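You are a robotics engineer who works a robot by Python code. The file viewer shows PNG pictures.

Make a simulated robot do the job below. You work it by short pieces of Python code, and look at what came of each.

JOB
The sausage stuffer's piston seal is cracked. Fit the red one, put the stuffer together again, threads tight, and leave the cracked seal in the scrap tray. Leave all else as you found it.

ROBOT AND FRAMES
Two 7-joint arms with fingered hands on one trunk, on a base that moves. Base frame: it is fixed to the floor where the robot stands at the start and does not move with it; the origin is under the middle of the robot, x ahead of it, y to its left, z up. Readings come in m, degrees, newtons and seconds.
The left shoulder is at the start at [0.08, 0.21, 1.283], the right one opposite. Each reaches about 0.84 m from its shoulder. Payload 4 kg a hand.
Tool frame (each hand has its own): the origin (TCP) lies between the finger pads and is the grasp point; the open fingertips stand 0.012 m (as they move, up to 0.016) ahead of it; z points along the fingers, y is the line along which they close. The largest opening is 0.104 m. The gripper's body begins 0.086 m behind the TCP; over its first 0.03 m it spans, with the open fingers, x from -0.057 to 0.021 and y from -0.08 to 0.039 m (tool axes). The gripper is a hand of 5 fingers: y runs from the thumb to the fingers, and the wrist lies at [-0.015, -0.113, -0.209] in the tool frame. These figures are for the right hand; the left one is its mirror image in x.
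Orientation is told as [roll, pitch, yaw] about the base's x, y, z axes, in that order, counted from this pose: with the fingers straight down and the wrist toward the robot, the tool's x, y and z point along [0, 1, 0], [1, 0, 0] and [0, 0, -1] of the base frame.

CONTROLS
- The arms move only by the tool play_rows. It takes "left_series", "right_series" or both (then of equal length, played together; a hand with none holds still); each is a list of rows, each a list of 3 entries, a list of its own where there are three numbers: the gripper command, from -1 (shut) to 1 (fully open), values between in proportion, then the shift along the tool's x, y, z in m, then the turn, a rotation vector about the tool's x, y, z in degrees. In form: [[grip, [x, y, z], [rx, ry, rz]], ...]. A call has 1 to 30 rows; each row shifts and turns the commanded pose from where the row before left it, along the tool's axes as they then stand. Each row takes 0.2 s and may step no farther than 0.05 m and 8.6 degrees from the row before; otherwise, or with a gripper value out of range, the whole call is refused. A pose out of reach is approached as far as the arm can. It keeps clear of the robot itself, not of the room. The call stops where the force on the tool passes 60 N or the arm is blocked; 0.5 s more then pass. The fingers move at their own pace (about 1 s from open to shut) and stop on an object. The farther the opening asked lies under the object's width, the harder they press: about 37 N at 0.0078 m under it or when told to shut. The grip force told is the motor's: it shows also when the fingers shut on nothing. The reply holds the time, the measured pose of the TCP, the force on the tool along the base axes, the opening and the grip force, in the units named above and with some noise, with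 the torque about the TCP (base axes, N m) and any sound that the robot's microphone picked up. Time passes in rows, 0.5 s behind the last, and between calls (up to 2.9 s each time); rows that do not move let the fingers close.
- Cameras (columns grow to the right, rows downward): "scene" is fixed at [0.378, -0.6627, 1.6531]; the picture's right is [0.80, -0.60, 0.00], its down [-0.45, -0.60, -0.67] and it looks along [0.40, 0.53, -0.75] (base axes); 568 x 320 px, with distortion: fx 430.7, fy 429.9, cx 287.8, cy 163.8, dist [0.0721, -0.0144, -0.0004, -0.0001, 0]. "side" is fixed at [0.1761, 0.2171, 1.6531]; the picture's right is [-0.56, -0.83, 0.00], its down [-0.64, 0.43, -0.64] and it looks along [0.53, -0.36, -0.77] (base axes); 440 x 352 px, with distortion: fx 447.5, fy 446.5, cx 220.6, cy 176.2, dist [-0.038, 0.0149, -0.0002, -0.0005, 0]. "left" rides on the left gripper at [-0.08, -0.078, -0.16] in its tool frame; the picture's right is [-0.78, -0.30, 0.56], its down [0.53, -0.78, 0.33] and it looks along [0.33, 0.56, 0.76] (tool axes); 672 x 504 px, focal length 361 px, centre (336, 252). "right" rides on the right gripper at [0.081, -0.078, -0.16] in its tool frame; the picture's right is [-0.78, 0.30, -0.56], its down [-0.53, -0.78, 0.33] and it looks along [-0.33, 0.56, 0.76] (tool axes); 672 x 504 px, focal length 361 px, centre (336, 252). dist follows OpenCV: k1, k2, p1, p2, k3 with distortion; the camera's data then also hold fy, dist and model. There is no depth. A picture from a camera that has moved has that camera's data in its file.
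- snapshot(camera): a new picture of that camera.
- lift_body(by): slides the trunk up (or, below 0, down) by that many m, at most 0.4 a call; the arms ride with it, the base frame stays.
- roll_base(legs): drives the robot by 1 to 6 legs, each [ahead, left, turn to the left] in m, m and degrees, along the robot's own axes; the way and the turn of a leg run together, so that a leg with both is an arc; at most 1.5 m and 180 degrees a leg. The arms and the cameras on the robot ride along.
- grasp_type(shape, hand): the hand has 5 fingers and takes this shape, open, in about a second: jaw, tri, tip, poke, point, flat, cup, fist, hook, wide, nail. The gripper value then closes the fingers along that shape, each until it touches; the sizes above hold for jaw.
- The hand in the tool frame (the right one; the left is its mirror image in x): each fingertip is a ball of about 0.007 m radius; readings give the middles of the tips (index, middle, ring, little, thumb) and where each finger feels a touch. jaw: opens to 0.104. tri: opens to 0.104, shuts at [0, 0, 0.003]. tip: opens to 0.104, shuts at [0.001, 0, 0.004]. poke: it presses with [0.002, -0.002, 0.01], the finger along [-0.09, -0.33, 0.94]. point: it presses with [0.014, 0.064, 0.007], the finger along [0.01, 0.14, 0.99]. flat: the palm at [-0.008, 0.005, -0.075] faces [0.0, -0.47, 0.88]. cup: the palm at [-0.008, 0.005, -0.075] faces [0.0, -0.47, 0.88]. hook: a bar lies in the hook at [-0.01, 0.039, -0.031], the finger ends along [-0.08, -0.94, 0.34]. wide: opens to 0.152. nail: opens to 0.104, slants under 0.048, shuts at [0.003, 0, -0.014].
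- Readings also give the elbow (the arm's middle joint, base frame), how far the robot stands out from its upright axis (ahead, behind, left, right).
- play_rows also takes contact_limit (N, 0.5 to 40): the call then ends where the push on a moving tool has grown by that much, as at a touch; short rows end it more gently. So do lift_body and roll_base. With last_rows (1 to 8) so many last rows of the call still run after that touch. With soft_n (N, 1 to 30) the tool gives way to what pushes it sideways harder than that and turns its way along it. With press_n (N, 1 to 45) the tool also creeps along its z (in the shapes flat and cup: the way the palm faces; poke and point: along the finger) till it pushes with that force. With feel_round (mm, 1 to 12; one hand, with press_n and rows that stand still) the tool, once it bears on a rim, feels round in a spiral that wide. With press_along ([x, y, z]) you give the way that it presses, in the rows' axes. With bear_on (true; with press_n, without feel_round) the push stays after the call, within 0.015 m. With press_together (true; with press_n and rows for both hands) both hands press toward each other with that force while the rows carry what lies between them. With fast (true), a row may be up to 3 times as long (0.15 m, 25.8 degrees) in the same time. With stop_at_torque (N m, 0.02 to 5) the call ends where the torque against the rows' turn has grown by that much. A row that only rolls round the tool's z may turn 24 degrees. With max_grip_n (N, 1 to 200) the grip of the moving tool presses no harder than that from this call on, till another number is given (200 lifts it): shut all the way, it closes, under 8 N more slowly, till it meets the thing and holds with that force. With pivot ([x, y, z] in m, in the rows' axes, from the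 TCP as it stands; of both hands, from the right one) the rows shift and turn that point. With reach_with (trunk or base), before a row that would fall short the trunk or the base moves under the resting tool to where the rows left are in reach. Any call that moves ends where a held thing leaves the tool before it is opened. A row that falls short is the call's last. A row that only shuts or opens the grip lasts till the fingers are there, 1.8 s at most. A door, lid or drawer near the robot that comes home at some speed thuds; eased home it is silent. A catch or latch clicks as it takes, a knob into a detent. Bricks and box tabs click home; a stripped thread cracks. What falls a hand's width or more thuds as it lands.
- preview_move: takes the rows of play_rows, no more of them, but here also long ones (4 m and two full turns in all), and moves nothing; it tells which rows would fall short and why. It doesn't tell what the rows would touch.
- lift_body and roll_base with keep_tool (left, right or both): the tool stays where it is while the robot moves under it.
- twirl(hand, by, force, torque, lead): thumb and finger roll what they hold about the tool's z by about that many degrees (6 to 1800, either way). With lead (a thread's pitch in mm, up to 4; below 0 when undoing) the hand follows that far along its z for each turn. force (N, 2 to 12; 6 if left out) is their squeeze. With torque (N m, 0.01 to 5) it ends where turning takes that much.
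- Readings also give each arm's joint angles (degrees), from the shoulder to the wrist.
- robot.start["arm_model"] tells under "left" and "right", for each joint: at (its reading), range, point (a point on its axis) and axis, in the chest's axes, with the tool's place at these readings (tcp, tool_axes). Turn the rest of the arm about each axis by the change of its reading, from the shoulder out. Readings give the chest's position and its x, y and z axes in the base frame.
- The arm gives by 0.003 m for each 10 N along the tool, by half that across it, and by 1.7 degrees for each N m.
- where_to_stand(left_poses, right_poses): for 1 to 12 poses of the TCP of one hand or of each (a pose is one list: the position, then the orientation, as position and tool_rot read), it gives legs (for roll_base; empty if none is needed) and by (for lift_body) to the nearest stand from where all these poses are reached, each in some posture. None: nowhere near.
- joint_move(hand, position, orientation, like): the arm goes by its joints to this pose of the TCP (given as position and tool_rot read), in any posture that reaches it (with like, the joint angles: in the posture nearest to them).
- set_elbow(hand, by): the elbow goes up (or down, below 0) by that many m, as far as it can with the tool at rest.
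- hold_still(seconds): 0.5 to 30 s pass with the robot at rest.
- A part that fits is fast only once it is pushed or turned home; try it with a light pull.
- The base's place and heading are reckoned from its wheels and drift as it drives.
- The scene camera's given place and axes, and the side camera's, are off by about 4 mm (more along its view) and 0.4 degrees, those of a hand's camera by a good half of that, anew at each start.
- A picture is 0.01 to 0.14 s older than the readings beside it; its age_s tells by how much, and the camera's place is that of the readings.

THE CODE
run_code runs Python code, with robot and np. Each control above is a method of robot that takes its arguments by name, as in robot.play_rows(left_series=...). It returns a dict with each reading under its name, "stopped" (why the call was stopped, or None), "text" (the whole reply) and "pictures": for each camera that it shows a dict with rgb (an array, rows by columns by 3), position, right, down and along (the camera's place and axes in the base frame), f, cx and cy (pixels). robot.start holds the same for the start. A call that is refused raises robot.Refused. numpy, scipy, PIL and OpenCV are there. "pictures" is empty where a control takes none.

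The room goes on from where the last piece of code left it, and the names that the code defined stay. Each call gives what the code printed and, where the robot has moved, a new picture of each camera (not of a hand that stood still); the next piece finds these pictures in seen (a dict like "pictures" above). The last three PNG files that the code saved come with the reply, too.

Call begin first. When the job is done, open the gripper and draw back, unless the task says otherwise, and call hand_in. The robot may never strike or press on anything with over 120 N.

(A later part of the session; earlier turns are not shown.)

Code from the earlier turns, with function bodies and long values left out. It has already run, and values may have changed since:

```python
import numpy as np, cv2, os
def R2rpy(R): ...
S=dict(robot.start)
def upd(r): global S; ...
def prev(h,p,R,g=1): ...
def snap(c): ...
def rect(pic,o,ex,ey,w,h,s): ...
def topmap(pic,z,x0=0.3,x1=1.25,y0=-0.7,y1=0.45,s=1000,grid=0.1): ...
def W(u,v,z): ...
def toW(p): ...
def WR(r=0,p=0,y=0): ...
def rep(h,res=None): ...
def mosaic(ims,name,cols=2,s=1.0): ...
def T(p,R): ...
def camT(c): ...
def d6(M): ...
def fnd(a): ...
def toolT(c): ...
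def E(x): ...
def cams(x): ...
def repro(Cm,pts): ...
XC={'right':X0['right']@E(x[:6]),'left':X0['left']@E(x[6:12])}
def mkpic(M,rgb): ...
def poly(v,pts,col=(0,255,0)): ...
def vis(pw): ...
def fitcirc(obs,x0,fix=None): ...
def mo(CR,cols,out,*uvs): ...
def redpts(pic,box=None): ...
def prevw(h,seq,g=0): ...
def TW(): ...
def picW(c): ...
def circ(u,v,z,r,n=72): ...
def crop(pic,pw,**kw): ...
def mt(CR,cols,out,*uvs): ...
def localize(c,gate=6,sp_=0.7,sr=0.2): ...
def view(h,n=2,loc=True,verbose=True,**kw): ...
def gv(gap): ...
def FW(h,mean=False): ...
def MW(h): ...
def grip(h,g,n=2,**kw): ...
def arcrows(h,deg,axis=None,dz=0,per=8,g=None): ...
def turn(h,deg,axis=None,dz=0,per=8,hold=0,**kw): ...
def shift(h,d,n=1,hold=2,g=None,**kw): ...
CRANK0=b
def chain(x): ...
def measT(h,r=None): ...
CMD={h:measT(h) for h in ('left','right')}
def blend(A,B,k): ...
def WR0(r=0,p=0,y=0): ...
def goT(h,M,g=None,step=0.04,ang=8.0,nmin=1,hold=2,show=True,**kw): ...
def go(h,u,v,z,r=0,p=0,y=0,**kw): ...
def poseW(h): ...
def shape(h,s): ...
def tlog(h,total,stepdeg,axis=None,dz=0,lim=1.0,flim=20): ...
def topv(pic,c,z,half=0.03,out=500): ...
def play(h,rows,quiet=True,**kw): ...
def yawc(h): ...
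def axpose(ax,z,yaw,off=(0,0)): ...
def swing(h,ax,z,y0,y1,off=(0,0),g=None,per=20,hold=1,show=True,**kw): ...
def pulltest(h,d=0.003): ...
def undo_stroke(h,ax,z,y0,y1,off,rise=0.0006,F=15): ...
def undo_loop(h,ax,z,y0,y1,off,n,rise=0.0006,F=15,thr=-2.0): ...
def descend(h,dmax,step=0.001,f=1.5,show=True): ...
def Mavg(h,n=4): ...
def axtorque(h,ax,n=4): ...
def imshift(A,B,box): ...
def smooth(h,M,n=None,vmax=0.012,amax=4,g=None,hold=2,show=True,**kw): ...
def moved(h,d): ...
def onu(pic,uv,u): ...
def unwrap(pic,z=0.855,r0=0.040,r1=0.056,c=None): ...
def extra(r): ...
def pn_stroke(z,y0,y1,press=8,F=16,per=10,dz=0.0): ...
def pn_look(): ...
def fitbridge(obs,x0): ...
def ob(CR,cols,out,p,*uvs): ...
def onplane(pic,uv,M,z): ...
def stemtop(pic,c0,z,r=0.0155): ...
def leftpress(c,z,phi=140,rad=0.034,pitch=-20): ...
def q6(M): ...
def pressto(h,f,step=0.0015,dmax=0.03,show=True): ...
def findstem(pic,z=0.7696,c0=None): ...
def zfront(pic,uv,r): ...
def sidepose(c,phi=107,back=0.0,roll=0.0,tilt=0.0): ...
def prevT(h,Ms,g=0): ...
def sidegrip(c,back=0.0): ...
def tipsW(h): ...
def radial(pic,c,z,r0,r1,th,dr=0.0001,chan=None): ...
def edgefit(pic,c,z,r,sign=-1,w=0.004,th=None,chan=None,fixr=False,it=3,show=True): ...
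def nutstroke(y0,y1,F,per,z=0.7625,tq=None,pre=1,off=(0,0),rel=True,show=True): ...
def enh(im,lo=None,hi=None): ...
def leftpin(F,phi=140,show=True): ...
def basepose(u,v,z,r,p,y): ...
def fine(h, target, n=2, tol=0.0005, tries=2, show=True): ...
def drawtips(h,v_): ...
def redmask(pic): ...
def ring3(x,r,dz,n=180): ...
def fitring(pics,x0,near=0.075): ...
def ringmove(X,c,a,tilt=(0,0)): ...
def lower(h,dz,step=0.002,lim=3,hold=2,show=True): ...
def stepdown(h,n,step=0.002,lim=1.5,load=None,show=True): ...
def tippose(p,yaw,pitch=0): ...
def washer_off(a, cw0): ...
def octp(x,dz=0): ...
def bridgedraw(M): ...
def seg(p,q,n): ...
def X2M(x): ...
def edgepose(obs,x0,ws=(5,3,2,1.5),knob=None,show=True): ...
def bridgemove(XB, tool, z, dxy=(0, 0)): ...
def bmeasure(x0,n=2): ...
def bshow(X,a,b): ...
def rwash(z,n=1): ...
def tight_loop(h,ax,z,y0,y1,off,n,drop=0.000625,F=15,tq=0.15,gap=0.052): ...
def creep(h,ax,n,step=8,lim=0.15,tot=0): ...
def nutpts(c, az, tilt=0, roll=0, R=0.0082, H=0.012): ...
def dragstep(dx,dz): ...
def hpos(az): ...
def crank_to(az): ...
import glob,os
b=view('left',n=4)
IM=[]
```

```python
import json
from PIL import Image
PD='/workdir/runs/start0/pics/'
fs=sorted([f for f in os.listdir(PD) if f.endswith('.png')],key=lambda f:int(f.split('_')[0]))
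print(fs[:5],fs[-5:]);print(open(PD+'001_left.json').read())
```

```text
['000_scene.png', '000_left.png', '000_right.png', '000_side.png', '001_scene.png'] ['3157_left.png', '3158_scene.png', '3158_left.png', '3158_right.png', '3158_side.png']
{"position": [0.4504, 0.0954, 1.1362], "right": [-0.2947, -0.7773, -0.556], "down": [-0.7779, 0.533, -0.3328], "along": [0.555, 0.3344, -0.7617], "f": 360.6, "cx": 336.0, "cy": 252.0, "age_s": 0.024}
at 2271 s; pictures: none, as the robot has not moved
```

```python
def loadpic(f):
    d=json.load(open(PD+f.replace('.png','.json')));d={k:(np.array(v) if isinstance(v,list) else v) for k,v in d.items()}
    d['rgb']=np.array(Image.open(PD+f).convert('RGB'));return d
cands=[]
for f in fs:
    if not ('left' in f or 'right' in f): continue
    try: d=json.load(open(PD+f.replace('.png','.json')))
    except Exception: continue
    pos=np.array(d['position']);pw=toW(pos);t=W(0,0,0.96)-pos;dist=np.linalg.norm(t);al=t@np.array(d['along'])
    if al<=0: continue
    x=d['cx']+d['f']*(t@np.array(d['right']))/al;y=d['cy']+d['f']*(t@np.array(d['down']))/al
    el=np.degrees(np.arcsin(-t[2]/dist))
    if 40<x<630 and 40<y<460 and dist<0.42 and el<35: cands.append((f,round(dist,2),round(el),int(x),int(y)))
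print(len(cands));print(cands[:40])
```

```text
355
[('068_right.png', np.float64(0.35), 14, 286, 92), ('069_right.png', np.float64(0.35), 14, 286, 92), ('070_right.png', np.float64(0.35), 14, 286, 92), ('072_right.png', np.float64(0.33), 1, 272, 53), ('073_right.png', np.float64(0.33), 1, 272, 53), ('074_right.png', np.float64(0.33), 1, 272, 53), ('100_left.png', np.float64(0.32), 28, 309, 50), ('101_left.png', np.float64(0.32), 28, 309, 50), ('102_left.png', np.float64(0.32), 28, 309, 50), ('104_left.png', np.float64(0.35), 14, 372, 104), ('105_left.png', np.float64(0.35), 14, 372, 104), ('106_left.png', np.float64(0.35), 14, 372, 104), ('108_left.png', np.float64(0.33), 1, 386, 68), ('109_left.png', np.float64(0.33), 1, 386, 68), ('110_left.png', np.float64(0.33), 1, 386, 68), ('120_left.png', np.float64(0.3), 30, 357, 43), ('121_left.png', np.float64(0.3), 30, 357, 43), ('122_left.png', np.float64(0.3), 30, 357, 43), ('123_left.png', np.float64(0.3), 30, 357, 43), ('150_right.png', np.float64(0.31), 22, 312, 50), ('151_right.png', np.float64(0.31), 22, 312, 50), ('156_left.png', np.float64(0.33), 27, 310, 46), ('157_left.png', np.float64(0.33), 27, 310, 46), ('422_left.png', np.float64(0.25), 34, 212, 264), ('423_left.png', np.float64(0.25), 34, 212, 264), ('424_left.png', np.float64(0.25), 34, 212, 264), ('529_right.png', np.float64(0.34), 18, 252, 76), ('530_right.png', np.float64(0.34), 18, 252, 76), ('542_right.png', np.float64(0.34), 18, 251, 72), ('543_right.png', np.float64(0.34), 18, 251, 72), ('546_right.png', np.float64(0.34), 18, 251, 72), ('548_right.png', np.float64(0.34), 18, 251, 74), ('549_right.png', np.float64(0.34), 18, 251, 74), ('553_right.png', np.float64(0.34), 18, 252, 74), ('554_right.png', np.float64(0.34), 18, 252, 74), ('557_right.png', np.float64(0.34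), 18, 252, 74), ('567_right.png', np.float64(0.35), 19, 250, 67), ('572_right.png', np.float64(0.35), 19, 250, 66), ('573_right.png', np.float64(0.35), 19, 250, 66), ('582_right.png', np.float64(0.35), 19, 250, 66)]
at 2271 s; pictures: none, as the robot has not moved
```

```python
E1=[picW(loadpic(f)) for f in ['069_right.png','073_right.png','105_left.png','109_left.png']]
for x in E1: print(np.round(x['position'],3))
d=loadpic('109_left.png');print(d['position'],d['along'])
mosaic([crop(x,(0,0,0.96),half=0.11,out=500) for x in E1],'a.png',2)
x=E1[3];Tc=np.eye(4);Tc[:3,:3]=np.stack([x['right'],x['down'],x['along']],1);Tc[:3,3]=x['position']
Tt=Tc@np.linalg.inv(XC['left']);print(Tt[:3,3],R2rpy(Tt[:3,:3]))
x=E1[2];Tc=np.eye(4);Tc[:3,:3]=np.stack([x['right'],x['down'],x['along']],1);Tc[:3,3]=x['position']
Tt2=Tc@np.linalg.inv(XC['left']);print(Tt2[:3,3],R2rpy(Tt2[:3,:3]))
```

```text
[-0.316 -0.121  1.043]
[-0.325 -0.026  0.967]
[-0.319  0.104  1.042]
[-0.325  0.012  0.968]
[ 0.4011 -0.2728  0.968 ] [ 0.8004  0.516  -0.3052]
[-0.1667  0.0939  0.8829] [  0.0295 -35.1036   0.3054]
[-0.1575  0.132   0.9316] [  0.1896 -25.3598 -20.1604]
at 2271 s; pictures: a.png
```

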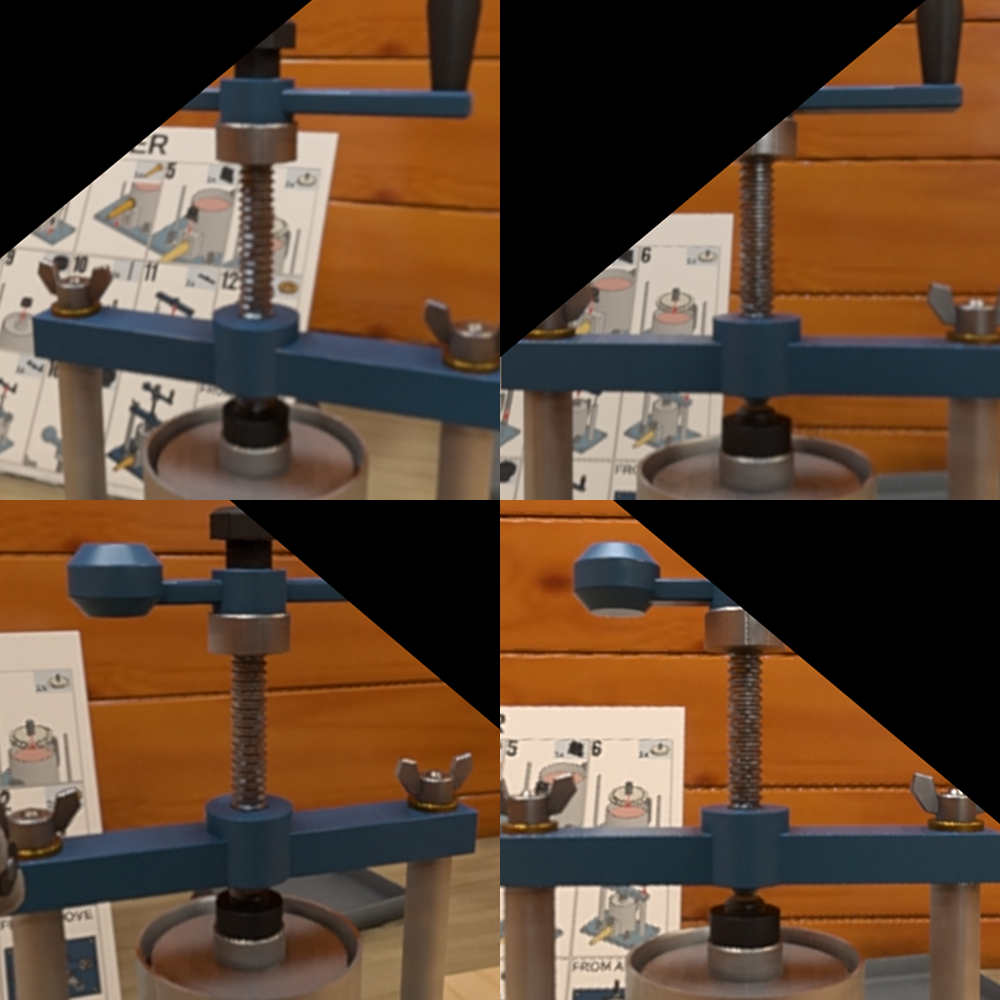

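```python
prevw('left',[(-0.10,0.22,0.94,0,-30,0),(-0.1667,0.15,0.90,0,-35,0),(-0.1667,0.0939,0.8829,0.03,-35.1,0.3)])
```

```text
[1, 2, 3] left hand would fall short: row 1, 2, 3 (row 1: joint 1, 3 at its end (1 is at the shoulder); short by 0.042 m and 2.0 degrees; another posture of the arm reaches the last pose; with reach_with the robot looks for a place from which the rows are in reach)
left fingertips at the last pose, as now bent (base frame): [[0.569, -0.162, 0.9], [0.566, -0.145, 0.9], [0.497, -0.144, 0.925], [0.49, -0.133, 0.931], [0.513, -0.166, 0.863]]
at 2271 s; pictures: scene, side
```

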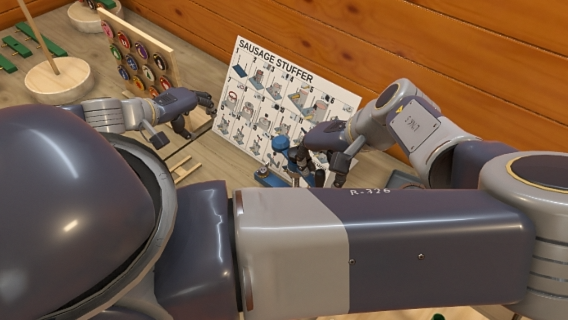

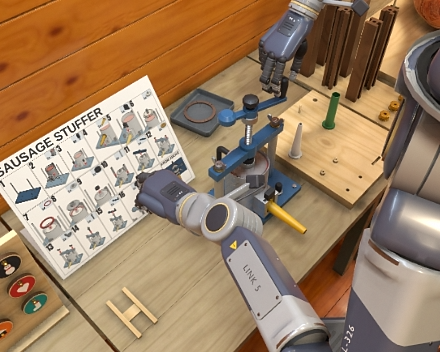

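```python
ref=None;L=[]
for f in fs[-140:]:
    if 'left' not in f: continue
    d=loadpic(f);x=picW(d)
    if np.linalg.norm(x['position']-np.array([-0.32,0.20,1.21]))<0.08: L.append((f,x))
print([(f,np.round(x['position'],3).tolist()) for f,x in L])
sel=[L[i] for i in np.linspace(0,len(L)-1,5).astype(int)]
ims=[crop(x,(0,0,0.985),half=0.075,out=360) for f,x in sel]
mosaic(ims,'a.png',5)
```

```text
[('3036_left.png', [-0.306, 0.195, 1.209]), ('3038_left.png', [-0.306, 0.195, 1.209]), ('3045_left.png', [-0.308, 0.198, 1.209]), ('3046_left.png', [-0.308, 0.198, 1.209]), ('3047_left.png', [-0.308, 0.198, 1.209]), ('3058_left.png', [-0.308, 0.198, 1.209]), ('3059_left.png', [-0.308, 0.198, 1.209]), ('3060_left.png', [-0.308, 0.198, 1.209]), ('3067_left.png', [-0.308, 0.197, 1.21]), ('3068_left.png', [-0.308, 0.197, 1.21]), ('3069_left.png', [-0.308, 0.197, 1.21]), ('3081_left.png', [-0.308, 0.197, 1.209]), ('3082_left.png', [-0.308, 0.197, 1.209]), ('3083_left.png', [-0.308, 0.197, 1.209]), ('3116_left.png', [-0.308, 0.198, 1.209]), ('3117_left.png', [-0.308, 0.198, 1.209]), ('3118_left.png', [-0.308, 0.198, 1.209]), ('3122_left.png', [-0.308, 0.198, 1.209]), ('3127_left.png', [-0.308, 0.198, 1.209]), ('3128_left.png', [-0.308, 0.198, 1.209]), ('3130_left.png', [-0.308, 0.198, 1.209]), ('3142_left.png', [-0.307, 0.197, 1.209]), ('3143_left.png', [-0.307, 0.197, 1.209]), ('3144_left.png', [-0.307, 0.197, 1.209]), ('3149_left.png', [-0.308, 0.197, 1.209])]
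at 2271 s; pictures: a.png
```

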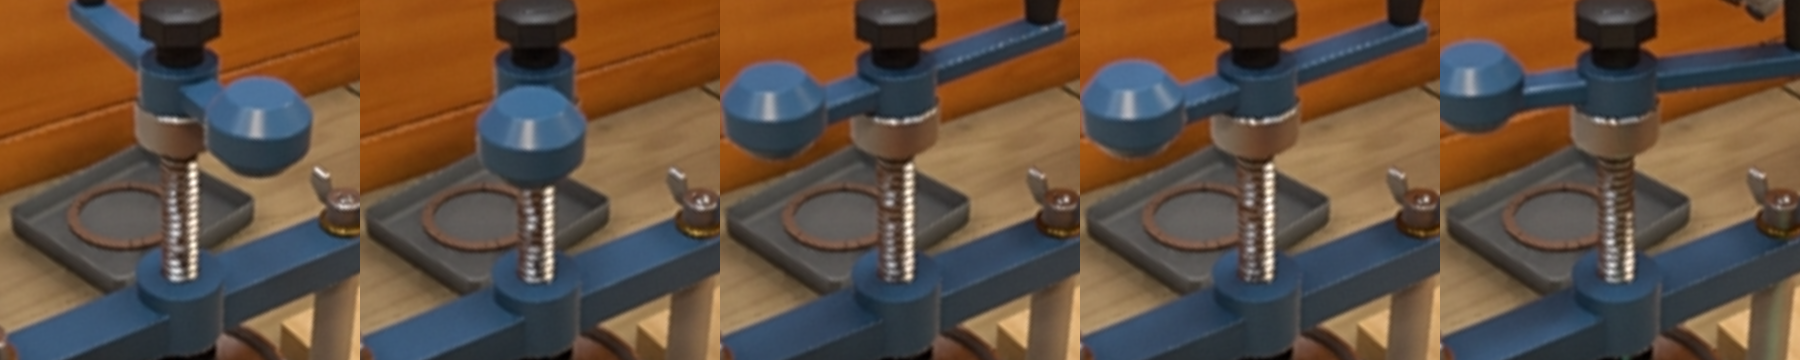

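```python
from scipy.optimize import minimize
from scipy import ndimage as ndi
def reg(A,B,box):
    x0,y0,x1,y1=box;A=A.astype(float);B=B.astype(float)
    a=A[y0:y1,x0:x1];a=a/a.mean()
    ys,xs=np.mgrid[y0:y1,x0:x1]
    def cost(p):
        b=np.stack([ndi.map_coordinates(B[...,c],[ys+p[1],xs+p[0]],order=1) for c in range(3)],-1);b=b/b.mean()
        return ((a-b)**2).mean()
    return minimize(cost,[0.,0.],method='Nelder-Mead',options=dict(initial_simplex=[[0,0],[2,0],[0,2]],xatol=0.01)).x
C=[(f,crop(x,(0,0,0.995),half=0.085,out=680)['rgb']) for f,x in L]
Image.fromarray(np.hstack([C[2][1],C[-1][1]])).save('a.png')
for f,im in C[2:]:
    k=reg(C[2][1],im,(290,20,390,165));hb=reg(C[2][1],im,(260,505,420,620));print(f,k.round(2),hb.round(2),'rel mm',round((k[1]-hb[1])*0.25/0.88,2))
```

```text
3045_left.png [0. 0.] [0. 0.] rel mm 0.0
3046_left.png [ 0.09 -0.03] [ 0.02 -0.02] rel mm -0.01
3047_left.png [0.09 0.02] [0.04 0.01] rel mm 0.0
3058_left.png [-0.49  0.76] [-0.25  0.24] rel mm 0.15
3059_left.png [-0.49  0.77] [-0.25  0.23] rel mm 0.15
3060_left.png [-0.48  0.77] [-0.26  0.25] rel mm 0.15
3067_left.png [0.36 1.33] [0.17 0.24] rel mm 0.31
3068_left.png [0.38 1.36] [0.16 0.23] rel mm 0.32
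3069_left.png [0.37 1.37] [0.09 0.25] rel mm 0.32
3081_left.png [ 0.08 -0.19] [0.14 0.08] rel mm -0.08
3082_left.png [ 0.16 -0.18] [0.16 0.07] rel mm -0.07
3083_left.png [-0.14 -0.2 ] [0.13 0.08] rel mm -0.08
3116_left.png [ 0.57 -0.16] [0.33 0.42] rel mm -0.17
3117_left.png [ 0.62 -0.2 ] [0.34 0.45] rel mm -0.18
3118_left.png [ 0.58 -0.21] [0.32 0.44] rel mm -0.18
3122_left.png [ 0.31 -0.07] [0.14 0.42] rel mm -0.14
3127_left.png [-0.08 -0.28] [ 0.21 -0.05] rel mm -0.07
3128_left.png [ 0.11 -0.33] [ 0.2  -0.02] rel mm -0.09
3130_left.png [ 0.21 -0.35] [0.29 0.1 ] rel mm -0.13
3142_left.png [ 0.16 -0.4 ] [-0.12 -0.1 ] rel mm -0.09
3143_left.png [ 0.15 -0.39] [-0.13 -0.1 ] rel mm -0.08
3144_left.png [-0.14 -0.4 ] [-0.13 -0.11] rel mm -0.08
3149_left.png [ 0.2 -0.2] [0.66 0.13] rel mm -0.09
at 2271 s; pictures: a.png
```

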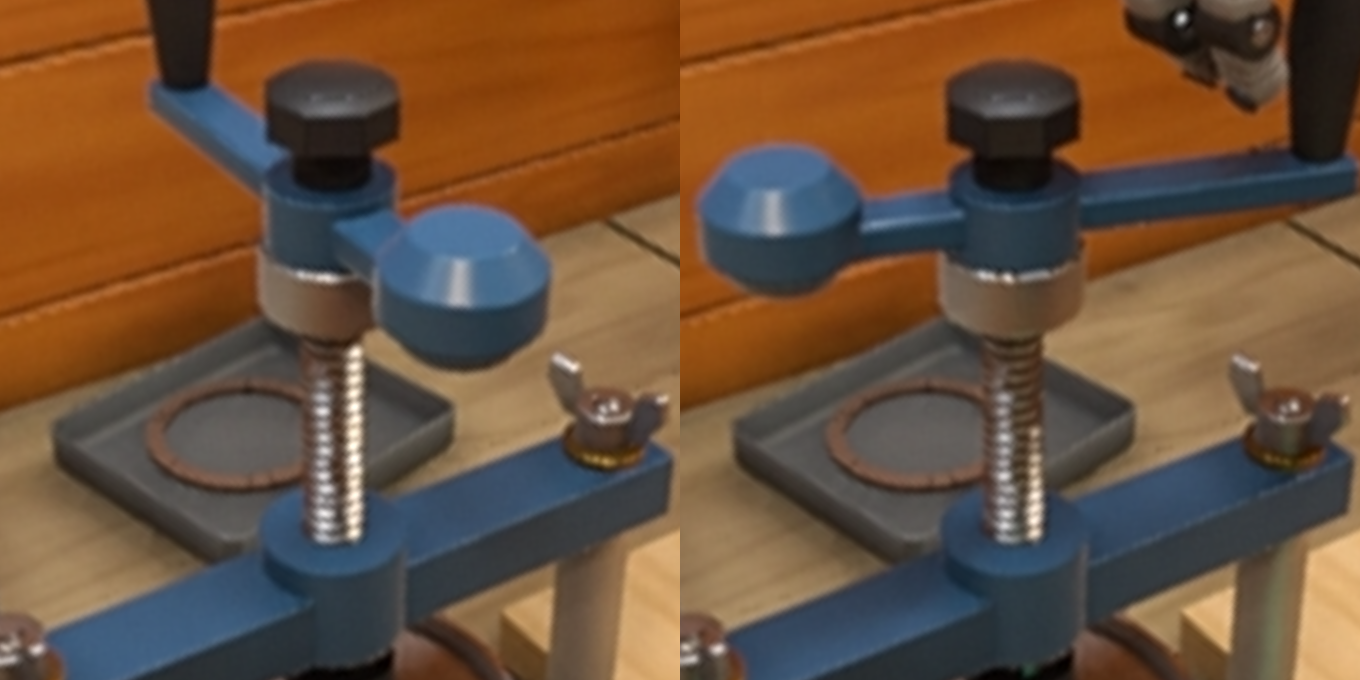

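```python
h='right'
grip(h,-1,3,max_grip_n=15)
for az in [-102,-98,-94,-91,-89.5]:
    ft_,fr_,r=crank_to(az)
    if abs(ft_)>4 or abs(fr_)>5 or r['stopped']: break
play(h,[[gv(0.05),[0,0,0],[0,0,0]]]*2)
shift(h,[0,0,0.05],4,2)
a=view(h)
H1=hpos(-90)
mosaic([crop(a,(0,-0.02,1.03),half=0.11,out=600,draw=[circ(*H1,1.063,0.0095),circ(*H1,1.08,0.006)]),topv(a,(0,0),1.028,half=0.11,out=600)],'a.png',2)
```

```text
right t 2272.7 W [-0.0206 -0.0765  1.064 ] rpy [ 0.1  0.  89.8] F [-0.4  0.9 -0.2] M [0.02 0.06 0.  ] gap 0.011 gf 14.9 stop None
   >> right_touch: [[0.0067, 0.0071, 0.0042], [-0.0075, 0.0093, 0.0026], -, -, [-0.0006, -0.0109, 0.0024]]
cmd az -102 meas az -101.5 r 0.0786 Ft -0.2 Fr -1.6 Fz 0.2 Mz 0.0 gap 0.0111  
cmd az -98 meas az -98.0 r 0.0786 Ft -0.4 Fr -1.2 Fz -0.3 Mz -0.02 gap 0.011  
cmd az -94 meas az -92.8 r 0.0784 Ft -0.4 Fr -1.4 Fz -0.6 Mz 0.04 gap 0.0113  
cmd az -91 meas az -91.3 r 0.0781 Ft -0.3 Fr -0.9 Fz -0.2 Mz 0.01 gap 0.0114  
cmd az -89.5 meas az -89.0 r 0.0775 Ft -0.7 Fr -1.7 Fz -0.2 Mz 0.02 gap 0.0114  
right t 2281.0 W [ 0.0014 -0.0795  1.1158] rpy [  0.1   0.  106.4] F [-0.5 -0.5 -0.2] M [ 0.01 -0.    0.03] gap 0.0493 gf 0.0 stop None
  loc right n 7 tool W [ 0.0019 -0.0793  1.1156] rpy [ -0.06  -0.   106.34] corr mm [0. 0. 0.]
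at 2281 s; pictures: scene, right, side, a.png
```

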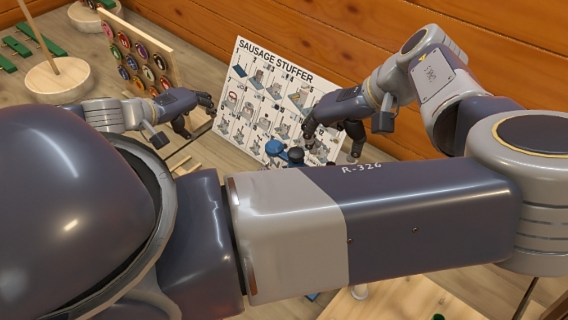

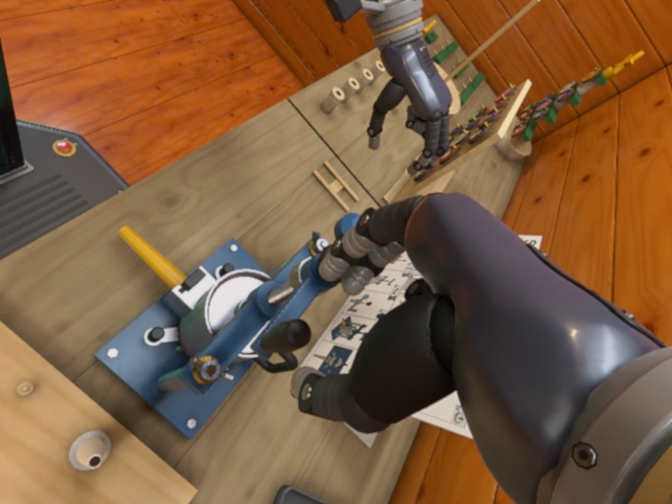

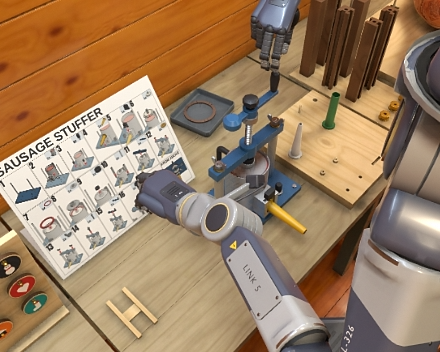

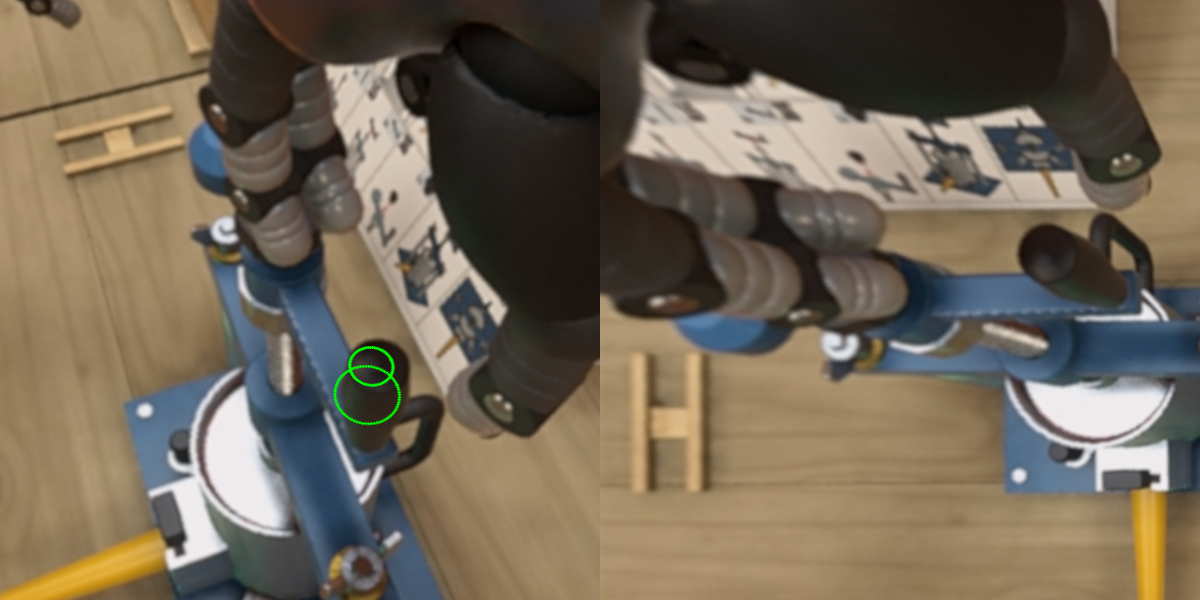

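```python
prevw('right',[(0.0,-0.22,1.16,0,-10,85)])
prevw('left',[(0.02,0.28,1.08,0,-30,0),(0.12,0.28,1.14,0,-35,0)])
go('right',0.0,-0.22,1.16,0,-10,85)
go('left',0.02,0.28,1.08,0,-30,0,hold=0,show=False);go('left',0.12,0.28,1.14,0,-35,0)
r=upd(robot.set_elbow(hand='left',by=-0.3));CMD['left']=measT('left');print(S['left_elbow'],S['left_joint angles'])
```

```text
[1] every row is in reach
right fingertips at the last pose, as now bent (base frame): [[0.754, -0.4, 1.16], [0.771, -0.398, 1.161], [0.794, -0.444, 1.212], [0.805, -0.446, 1.219], [0.771, -0.463, 1.15]]
[1, 2] every row is in reach
left fingertips at the last pose, as now bent (base frame): [[0.811, 0.081, 1.156], [0.808, 0.098, 1.156], [0.739, 0.1, 1.182], [0.732, 0.111, 1.187], [0.755, 0.077, 1.119]]
right t 2282.4 W [-0.0004 -0.22    1.1604] rpy [-0.2 -9.7 85. ] F [0.1 0.2 0.1] M [-0.01  0.   -0.01] gap 0.0493 gf 0.0 stop None
left t 2285.3 W [0.1194 0.2818 1.1409] rpy [ -0.5 -34.8   0.2] F [-0.6 -0.2 -0.3] M [-0.    0.03  0.03] gap 0.0509 gf 0.0 stop None
[0.3041, 0.001, 1.1158] [39.3, 18.2, -36.4, 98.4, 11.6, -40.9, 0.5]
at 2287 s; pictures: scene, right, left, side
```

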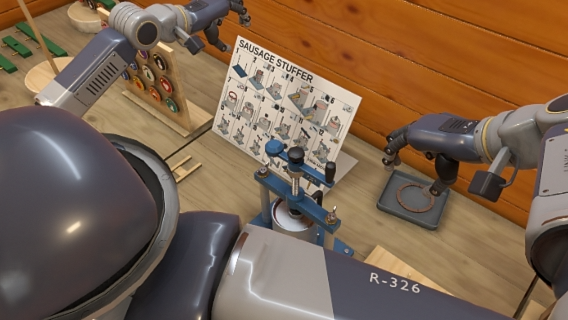

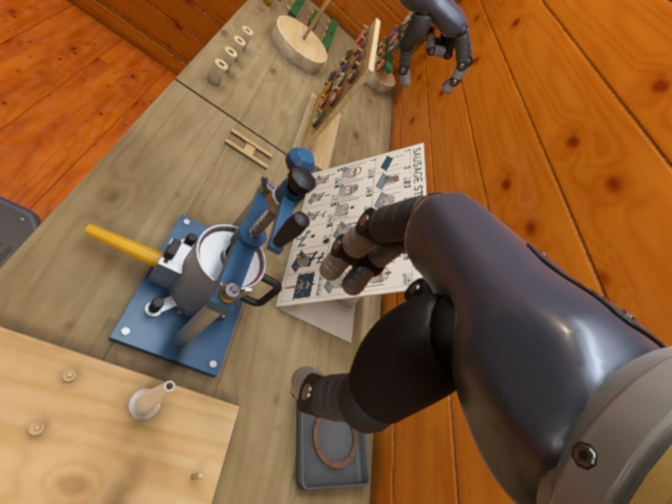

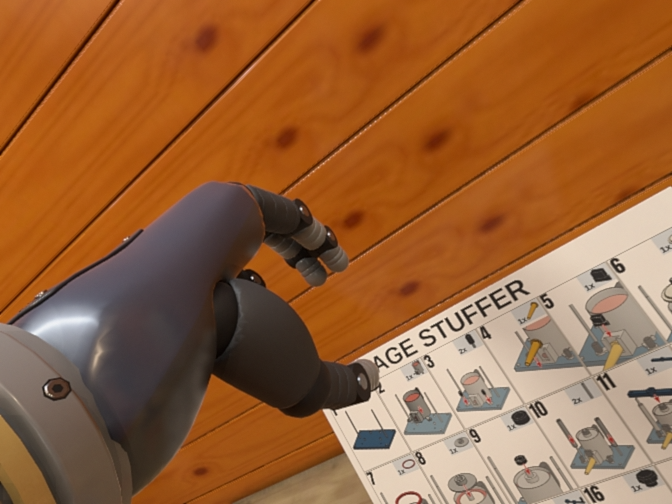

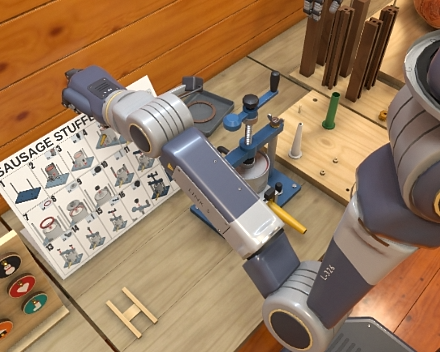

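```python
go('left',0.0,0.26,1.10,0,-35,0,show=False)
print(S['right_elbow'])
r=upd(robot.lift_body(by=-0.12));CMD['left']=measT('left');CMD['right']=measT('right');rep('left');rep('right')
prevw('left',[(-0.10,0.20,0.93,0,-35,0),(-0.1667,0.14,0.89,0,-35,0),(-0.1667,0.0939,0.8829,0.03,-35.1,0.3)])
```

```text
[0.5375, -0.7087, 1.4164]
left t 2290.8 W [-0.0017  0.2602  0.9814] rpy [  0.2 -35.3   0. ] F [-0.9  0.4  0.2] M [-0.01 -0.02  0.  ] gap 0.0509 gf 0.0 stop None
right t 2290.8 W [-0.0005 -0.2218  1.0407] rpy [-0.2 -9.7 85. ] F [-0.6 -0.1 -0.5] M [ 0.03 -0.03 -0.01] gap 0.0493 gf 0.1 stop None
[1, 2, 3] every row is in reach
left fingertips at the last pose, as now bent (base frame): [[0.57, -0.161, 0.898], [0.566, -0.144, 0.898], [0.497, -0.143, 0.923], [0.49, -0.132, 0.928], [0.514, -0.165, 0.86]]
at 2291 s; pictures: scene, right, left, side
```

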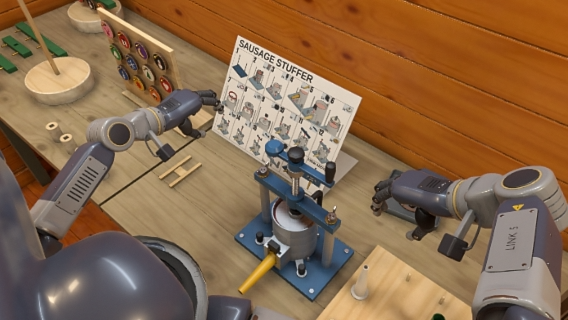

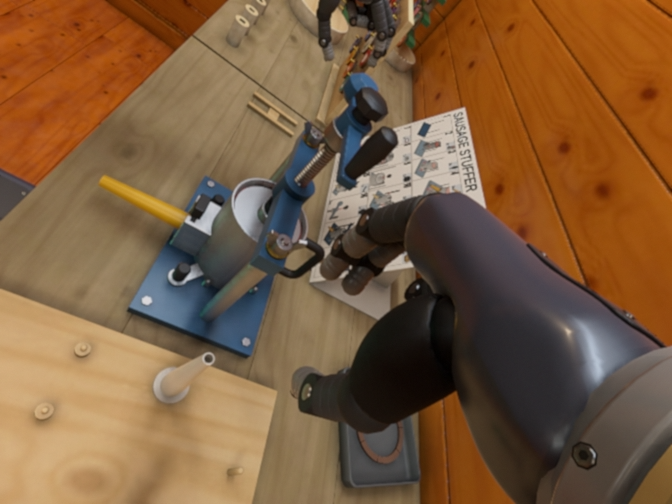

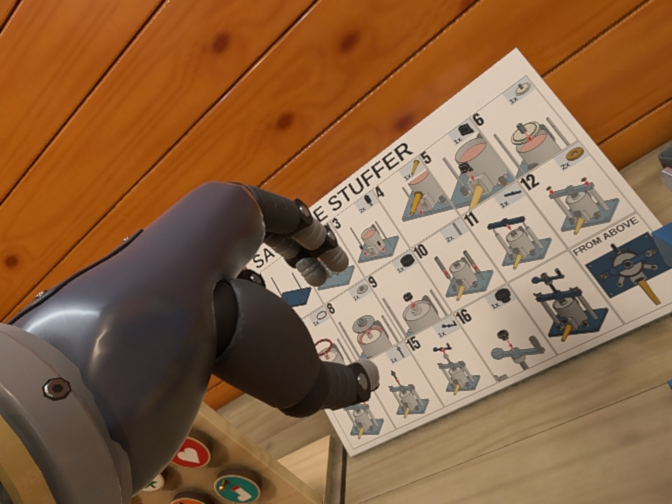

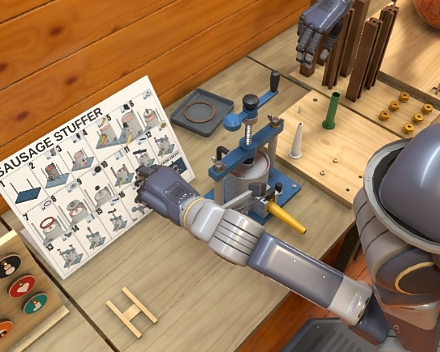

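```python
go('left',-0.10,0.20,0.93,0,-35,0,hold=0,show=False);go('left',-0.1667,0.14,0.89,0,-35,0,hold=0,show=False);go('left',-0.1667,0.0939,0.8829,0.03,-35.1,0.3)
now=picW(snap('left'));now['rgb']=np.mean([now['rgb']]+[snap('left')['rgb'] for i in range(2)],0).round().astype(np.uint8)
old=E1[3];old['rgb']=np.mean([loadpic(f)['rgb'] for f in ['108_left.png','109_left.png','110_left.png']],0).round().astype(np.uint8)
c_old=crop(old,(0,0,0.935),half=0.11,out=800);c_now=crop(now,(0,0,0.935),half=0.11,out=800)
mosaic([c_old,c_now],'a.png',2)
```

```text
left t 2295.7 W [-0.1658  0.0949  0.8834] rpy [  0.3 -35.    0.3] F [-0.2  1.  -0.2] M [ 0.01 -0.    0.01] gap 0.0509 gf 0.1 stop None
at 2296 s; pictures: scene, left, side, a.png
```

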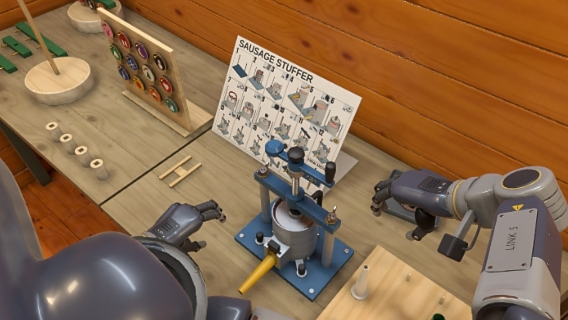

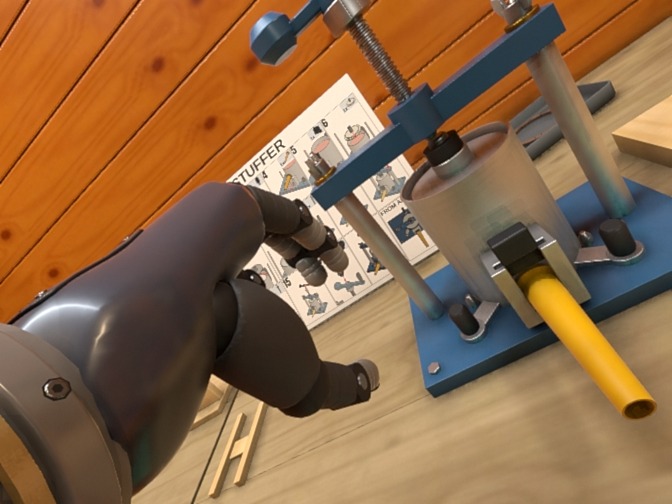

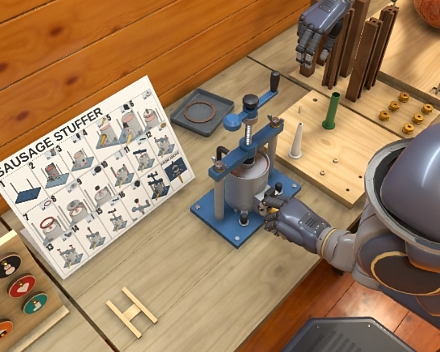

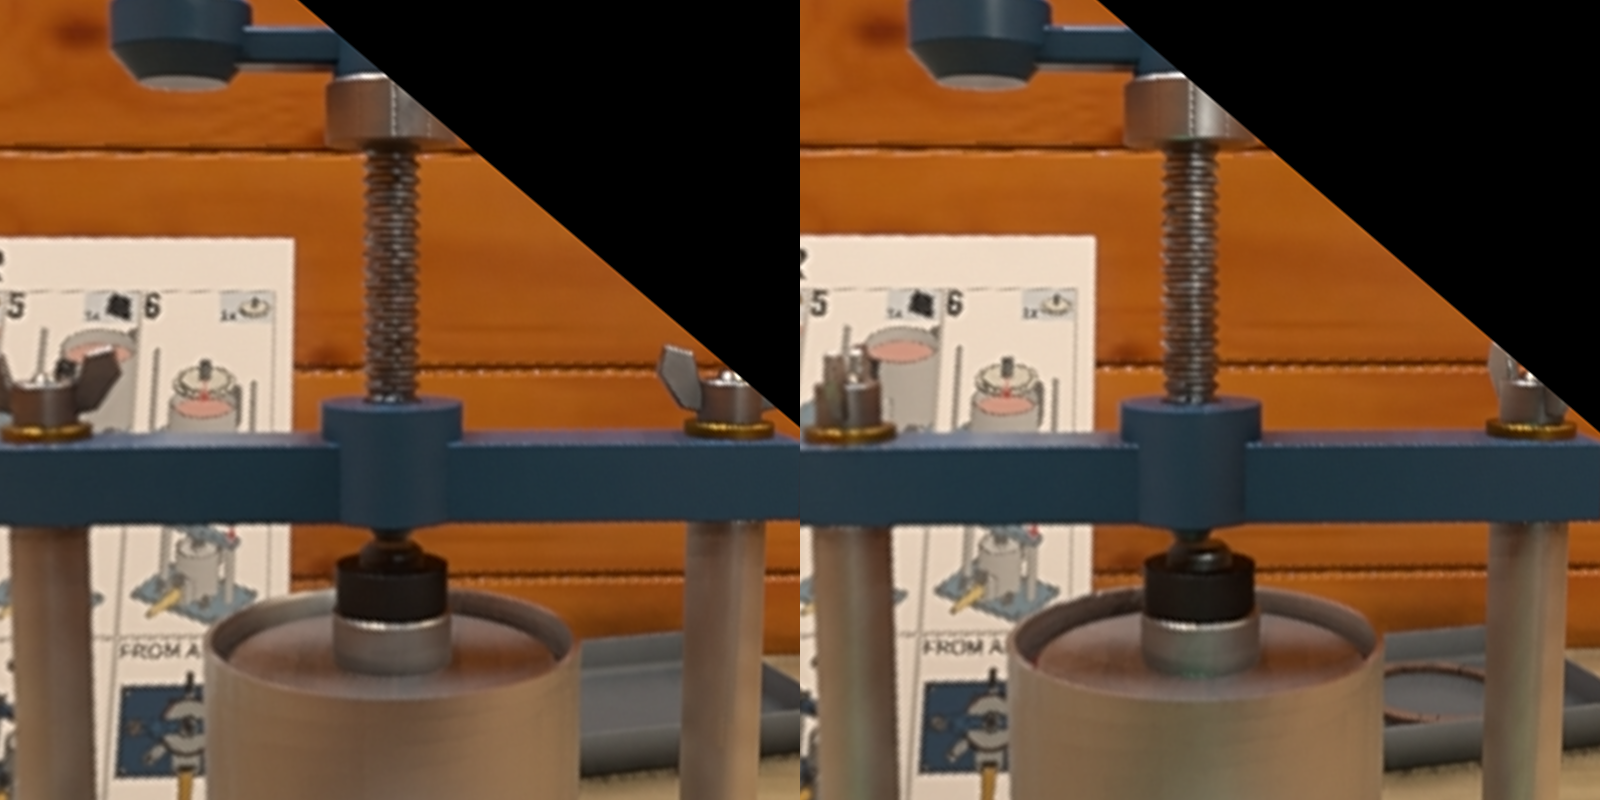

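```python
Rr=[]
for f in fs[-140:]:
    if 'right' in f:
        x=picW(loadpic(f));Rr.append((f,x))
print([(f,np.round(x['position'],2).tolist()) for f,x in Rr][::3])
best=min(Rr,key=lambda t:np.linalg.norm(t[1]['position']-np.array([-0.105,-0.08,1.225])))
print(best[0],best[1]['position'])
old2=picW(loadpic('105_left.png'))
prevw('left',[(-0.1575,0.132,0.9316,0.19,-25.36,-20.16)])
go('left',-0.1575,0.132,0.9316,0.19,-25.36,-20.16)
now2=picW(snap('left'))
mosaic([enh(topv(CRANK0,(0,0),1.05,half=0.045,out=500),0,160),enh(topv(best[1],(0,0),1.05,half=0.045,out=500),0,160),crop(old2,(0,0.02,1.02),half=0.05,out=500),crop(now2,(0,0.02,1.02),half=0.05,out=500)],'a.png',2)
```

```text
[('2845_right.png', [-0.31, -0.13, 1.07]), ('2950_right.png', [-0.3, -0.13, 1.07]), ('2958_right.png', [-0.3, -0.13, 1.07]), ('3014_right.png', [-0.3, -0.13, 1.07]), ('3026_right.png', [-0.3, -0.13, 1.07]), ('3036_right.png', [-0.24, -0.22, 1.22]), ('3044_right.png', [0.02, -0.09, 1.26]), ('3057_right.png', [-0.06, -0.1, 1.23]), ('3066_right.png', [-0.0, -0.13, 1.27]), ('3080_right.png', [-0.1, -0.08, 1.23]), ('3115_right.png', [-0.11, -0.08, 1.23]), ('3125_right.png', [-0.04, -0.18, 1.27]), ('3140_right.png', [-0.1, -0.15, 1.23]), ('3149_right.png', [-0.1, -0.15, 1.23])]
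3114_right.png [-0.1058 -0.0821  1.2265]
[1] every row is in reach
left fingertips at the last pose, as now bent (base frame): [[0.57, -0.133, 0.942], [0.572, -0.117, 0.942], [0.513, -0.092, 0.978], [0.511, -0.08, 0.984], [0.51, -0.117, 0.914]]
left t 2296.8 W [-0.1569  0.1319  0.9323] rpy [  0.3 -25.  -20.2] F [0.6 0.4 0.2] M [0.01 0.01 0.01] gap 0.0509 gf 0.1 stop None
at 2297 s; pictures: scene, left, side, a.png
```

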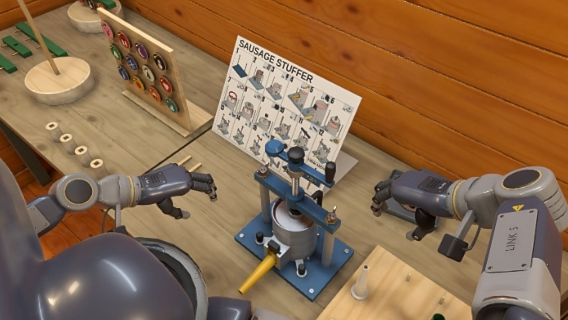

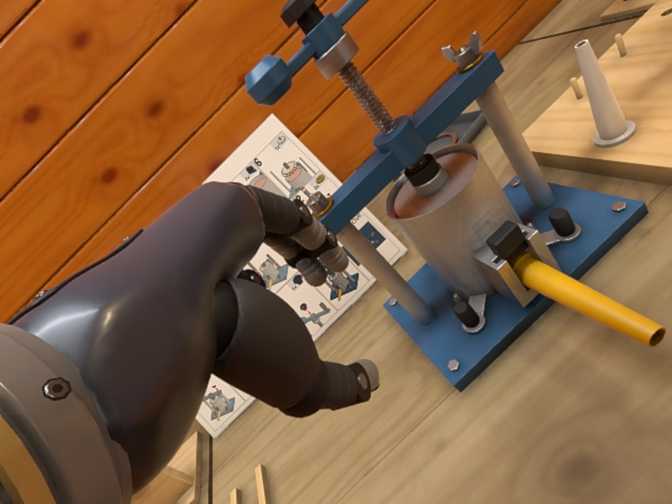

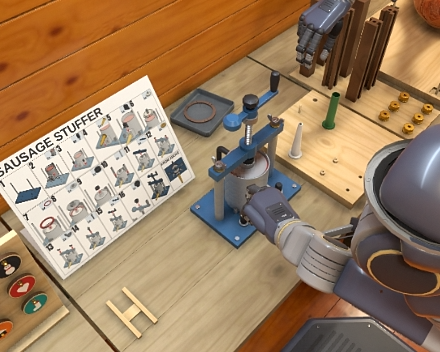

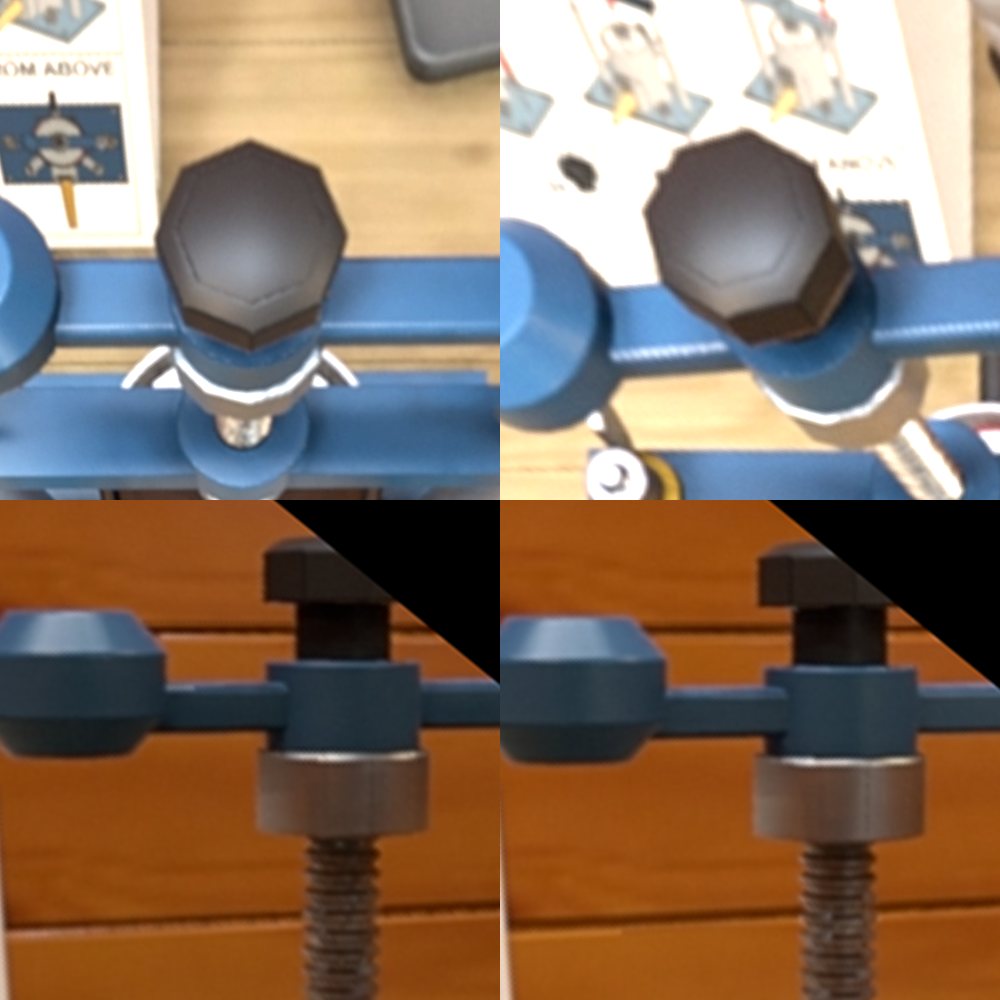

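```python
tops=[]
for f in fs:
    if not ('left' in f or 'right' in f): continue
    try: d=json.load(open(PD+f.replace('.png','.json')))
    except Exception: continue
    pos=np.array(d['position']);t=W(0,0,1.05)-pos;dist=np.linalg.norm(t);al=t@np.array(d['along'])
    if al<=0: continue
    x=d['cx']+d['f']*(t@np.array(d['right']))/al;y=d['cy']+d['f']*(t@np.array(d['down']))/al
    el=np.degrees(np.arcsin(-t[2]/dist))
    if 'right' in f: ok=(20<x<330 and 20<y<480) or (20<y<190 and 20<x<650)
    else: ok=(340<x<650 and 20<y<480) or (20<y<175 and 20<x<650)
    if ok and dist<0.33 and el>25: tops.append((int(f.split('_')[0]),f,round(float(dist),2),round(el)))
print(len(tops))
last=-99;grp=[]
for t in tops:
    if t[0]-last>6: grp.append(t)
    last=t[0]
print(len(grp),[(g[1],g[2],g[3]) for g in grp])
```

```text
149
30 [('168_right.png', 0.25, 72), ('182_right.png', 0.19, 67), ('228_right.png', 0.15, 35), ('257_right.png', 0.07, 42), ('269_right.png', 0.07, 41), ('277_right.png', 0.07, 42), ('285_right.png', 0.07, 44), ('294_right.png', 0.09, 36), ('302_right.png', 0.09, 36), ('310_right.png', 0.09, 35), ('318_right.png', 0.09, 36), ('331_right.png', 0.15, 33), ('362_left.png', 0.14, 36), ('451_left.png', 0.08, 37), ('484_left.png', 0.09, 41), ('491_left.png', 0.1, 52), ('514_left.png', 0.29, 53), ('555_left.png', 0.21, 59), ('584_left.png', 0.2, 57), ('1929_left.png', 0.26, 64), ('1964_left.png', 0.23, 61), ('1999_left.png', 0.22, 60), ('2012_left.png', 0.21, 58), ('2031_left.png', 0.2, 56), ('2180_right.png', 0.09, 33), ('2738_left.png', 0.11, 42), ('3043_right.png', 0.23, 67), ('3056_right.png', 0.21, 56), ('3079_right.png', 0.22, 53), ('3114_right.png', 0.22, 53)]
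at 2297 s; pictures: none, as the robot has not moved
```

```python
from PIL import ImageDraw
def lab(im,t):
    I=Image.fromarray(im['rgb'] if isinstance(im,dict) else im);ImageDraw.Draw(I).text((5,5),t,fill=(255,0,0));return np.array(I)
names=['168_right.png','182_right.png','228_right.png','331_right.png','362_left.png','491_left.png','555_left.png','584_left.png','1999_left.png','2031_left.png','2738_left.png','3043_right.png','3056_right.png','3079_right.png','3114_right.png']
IM=[lab(enh(topv(picW(loadpic(f)),(0,0),1.051,half=0.035,out=330),0,150),f) for f in names]
rows=[np.hstack(IM[i:i+5]) for i in range(0,15,5)]
Image.fromarray(np.vstack(rows)).save('a.png')
```

```text
at 2297 s; pictures: a.png
```

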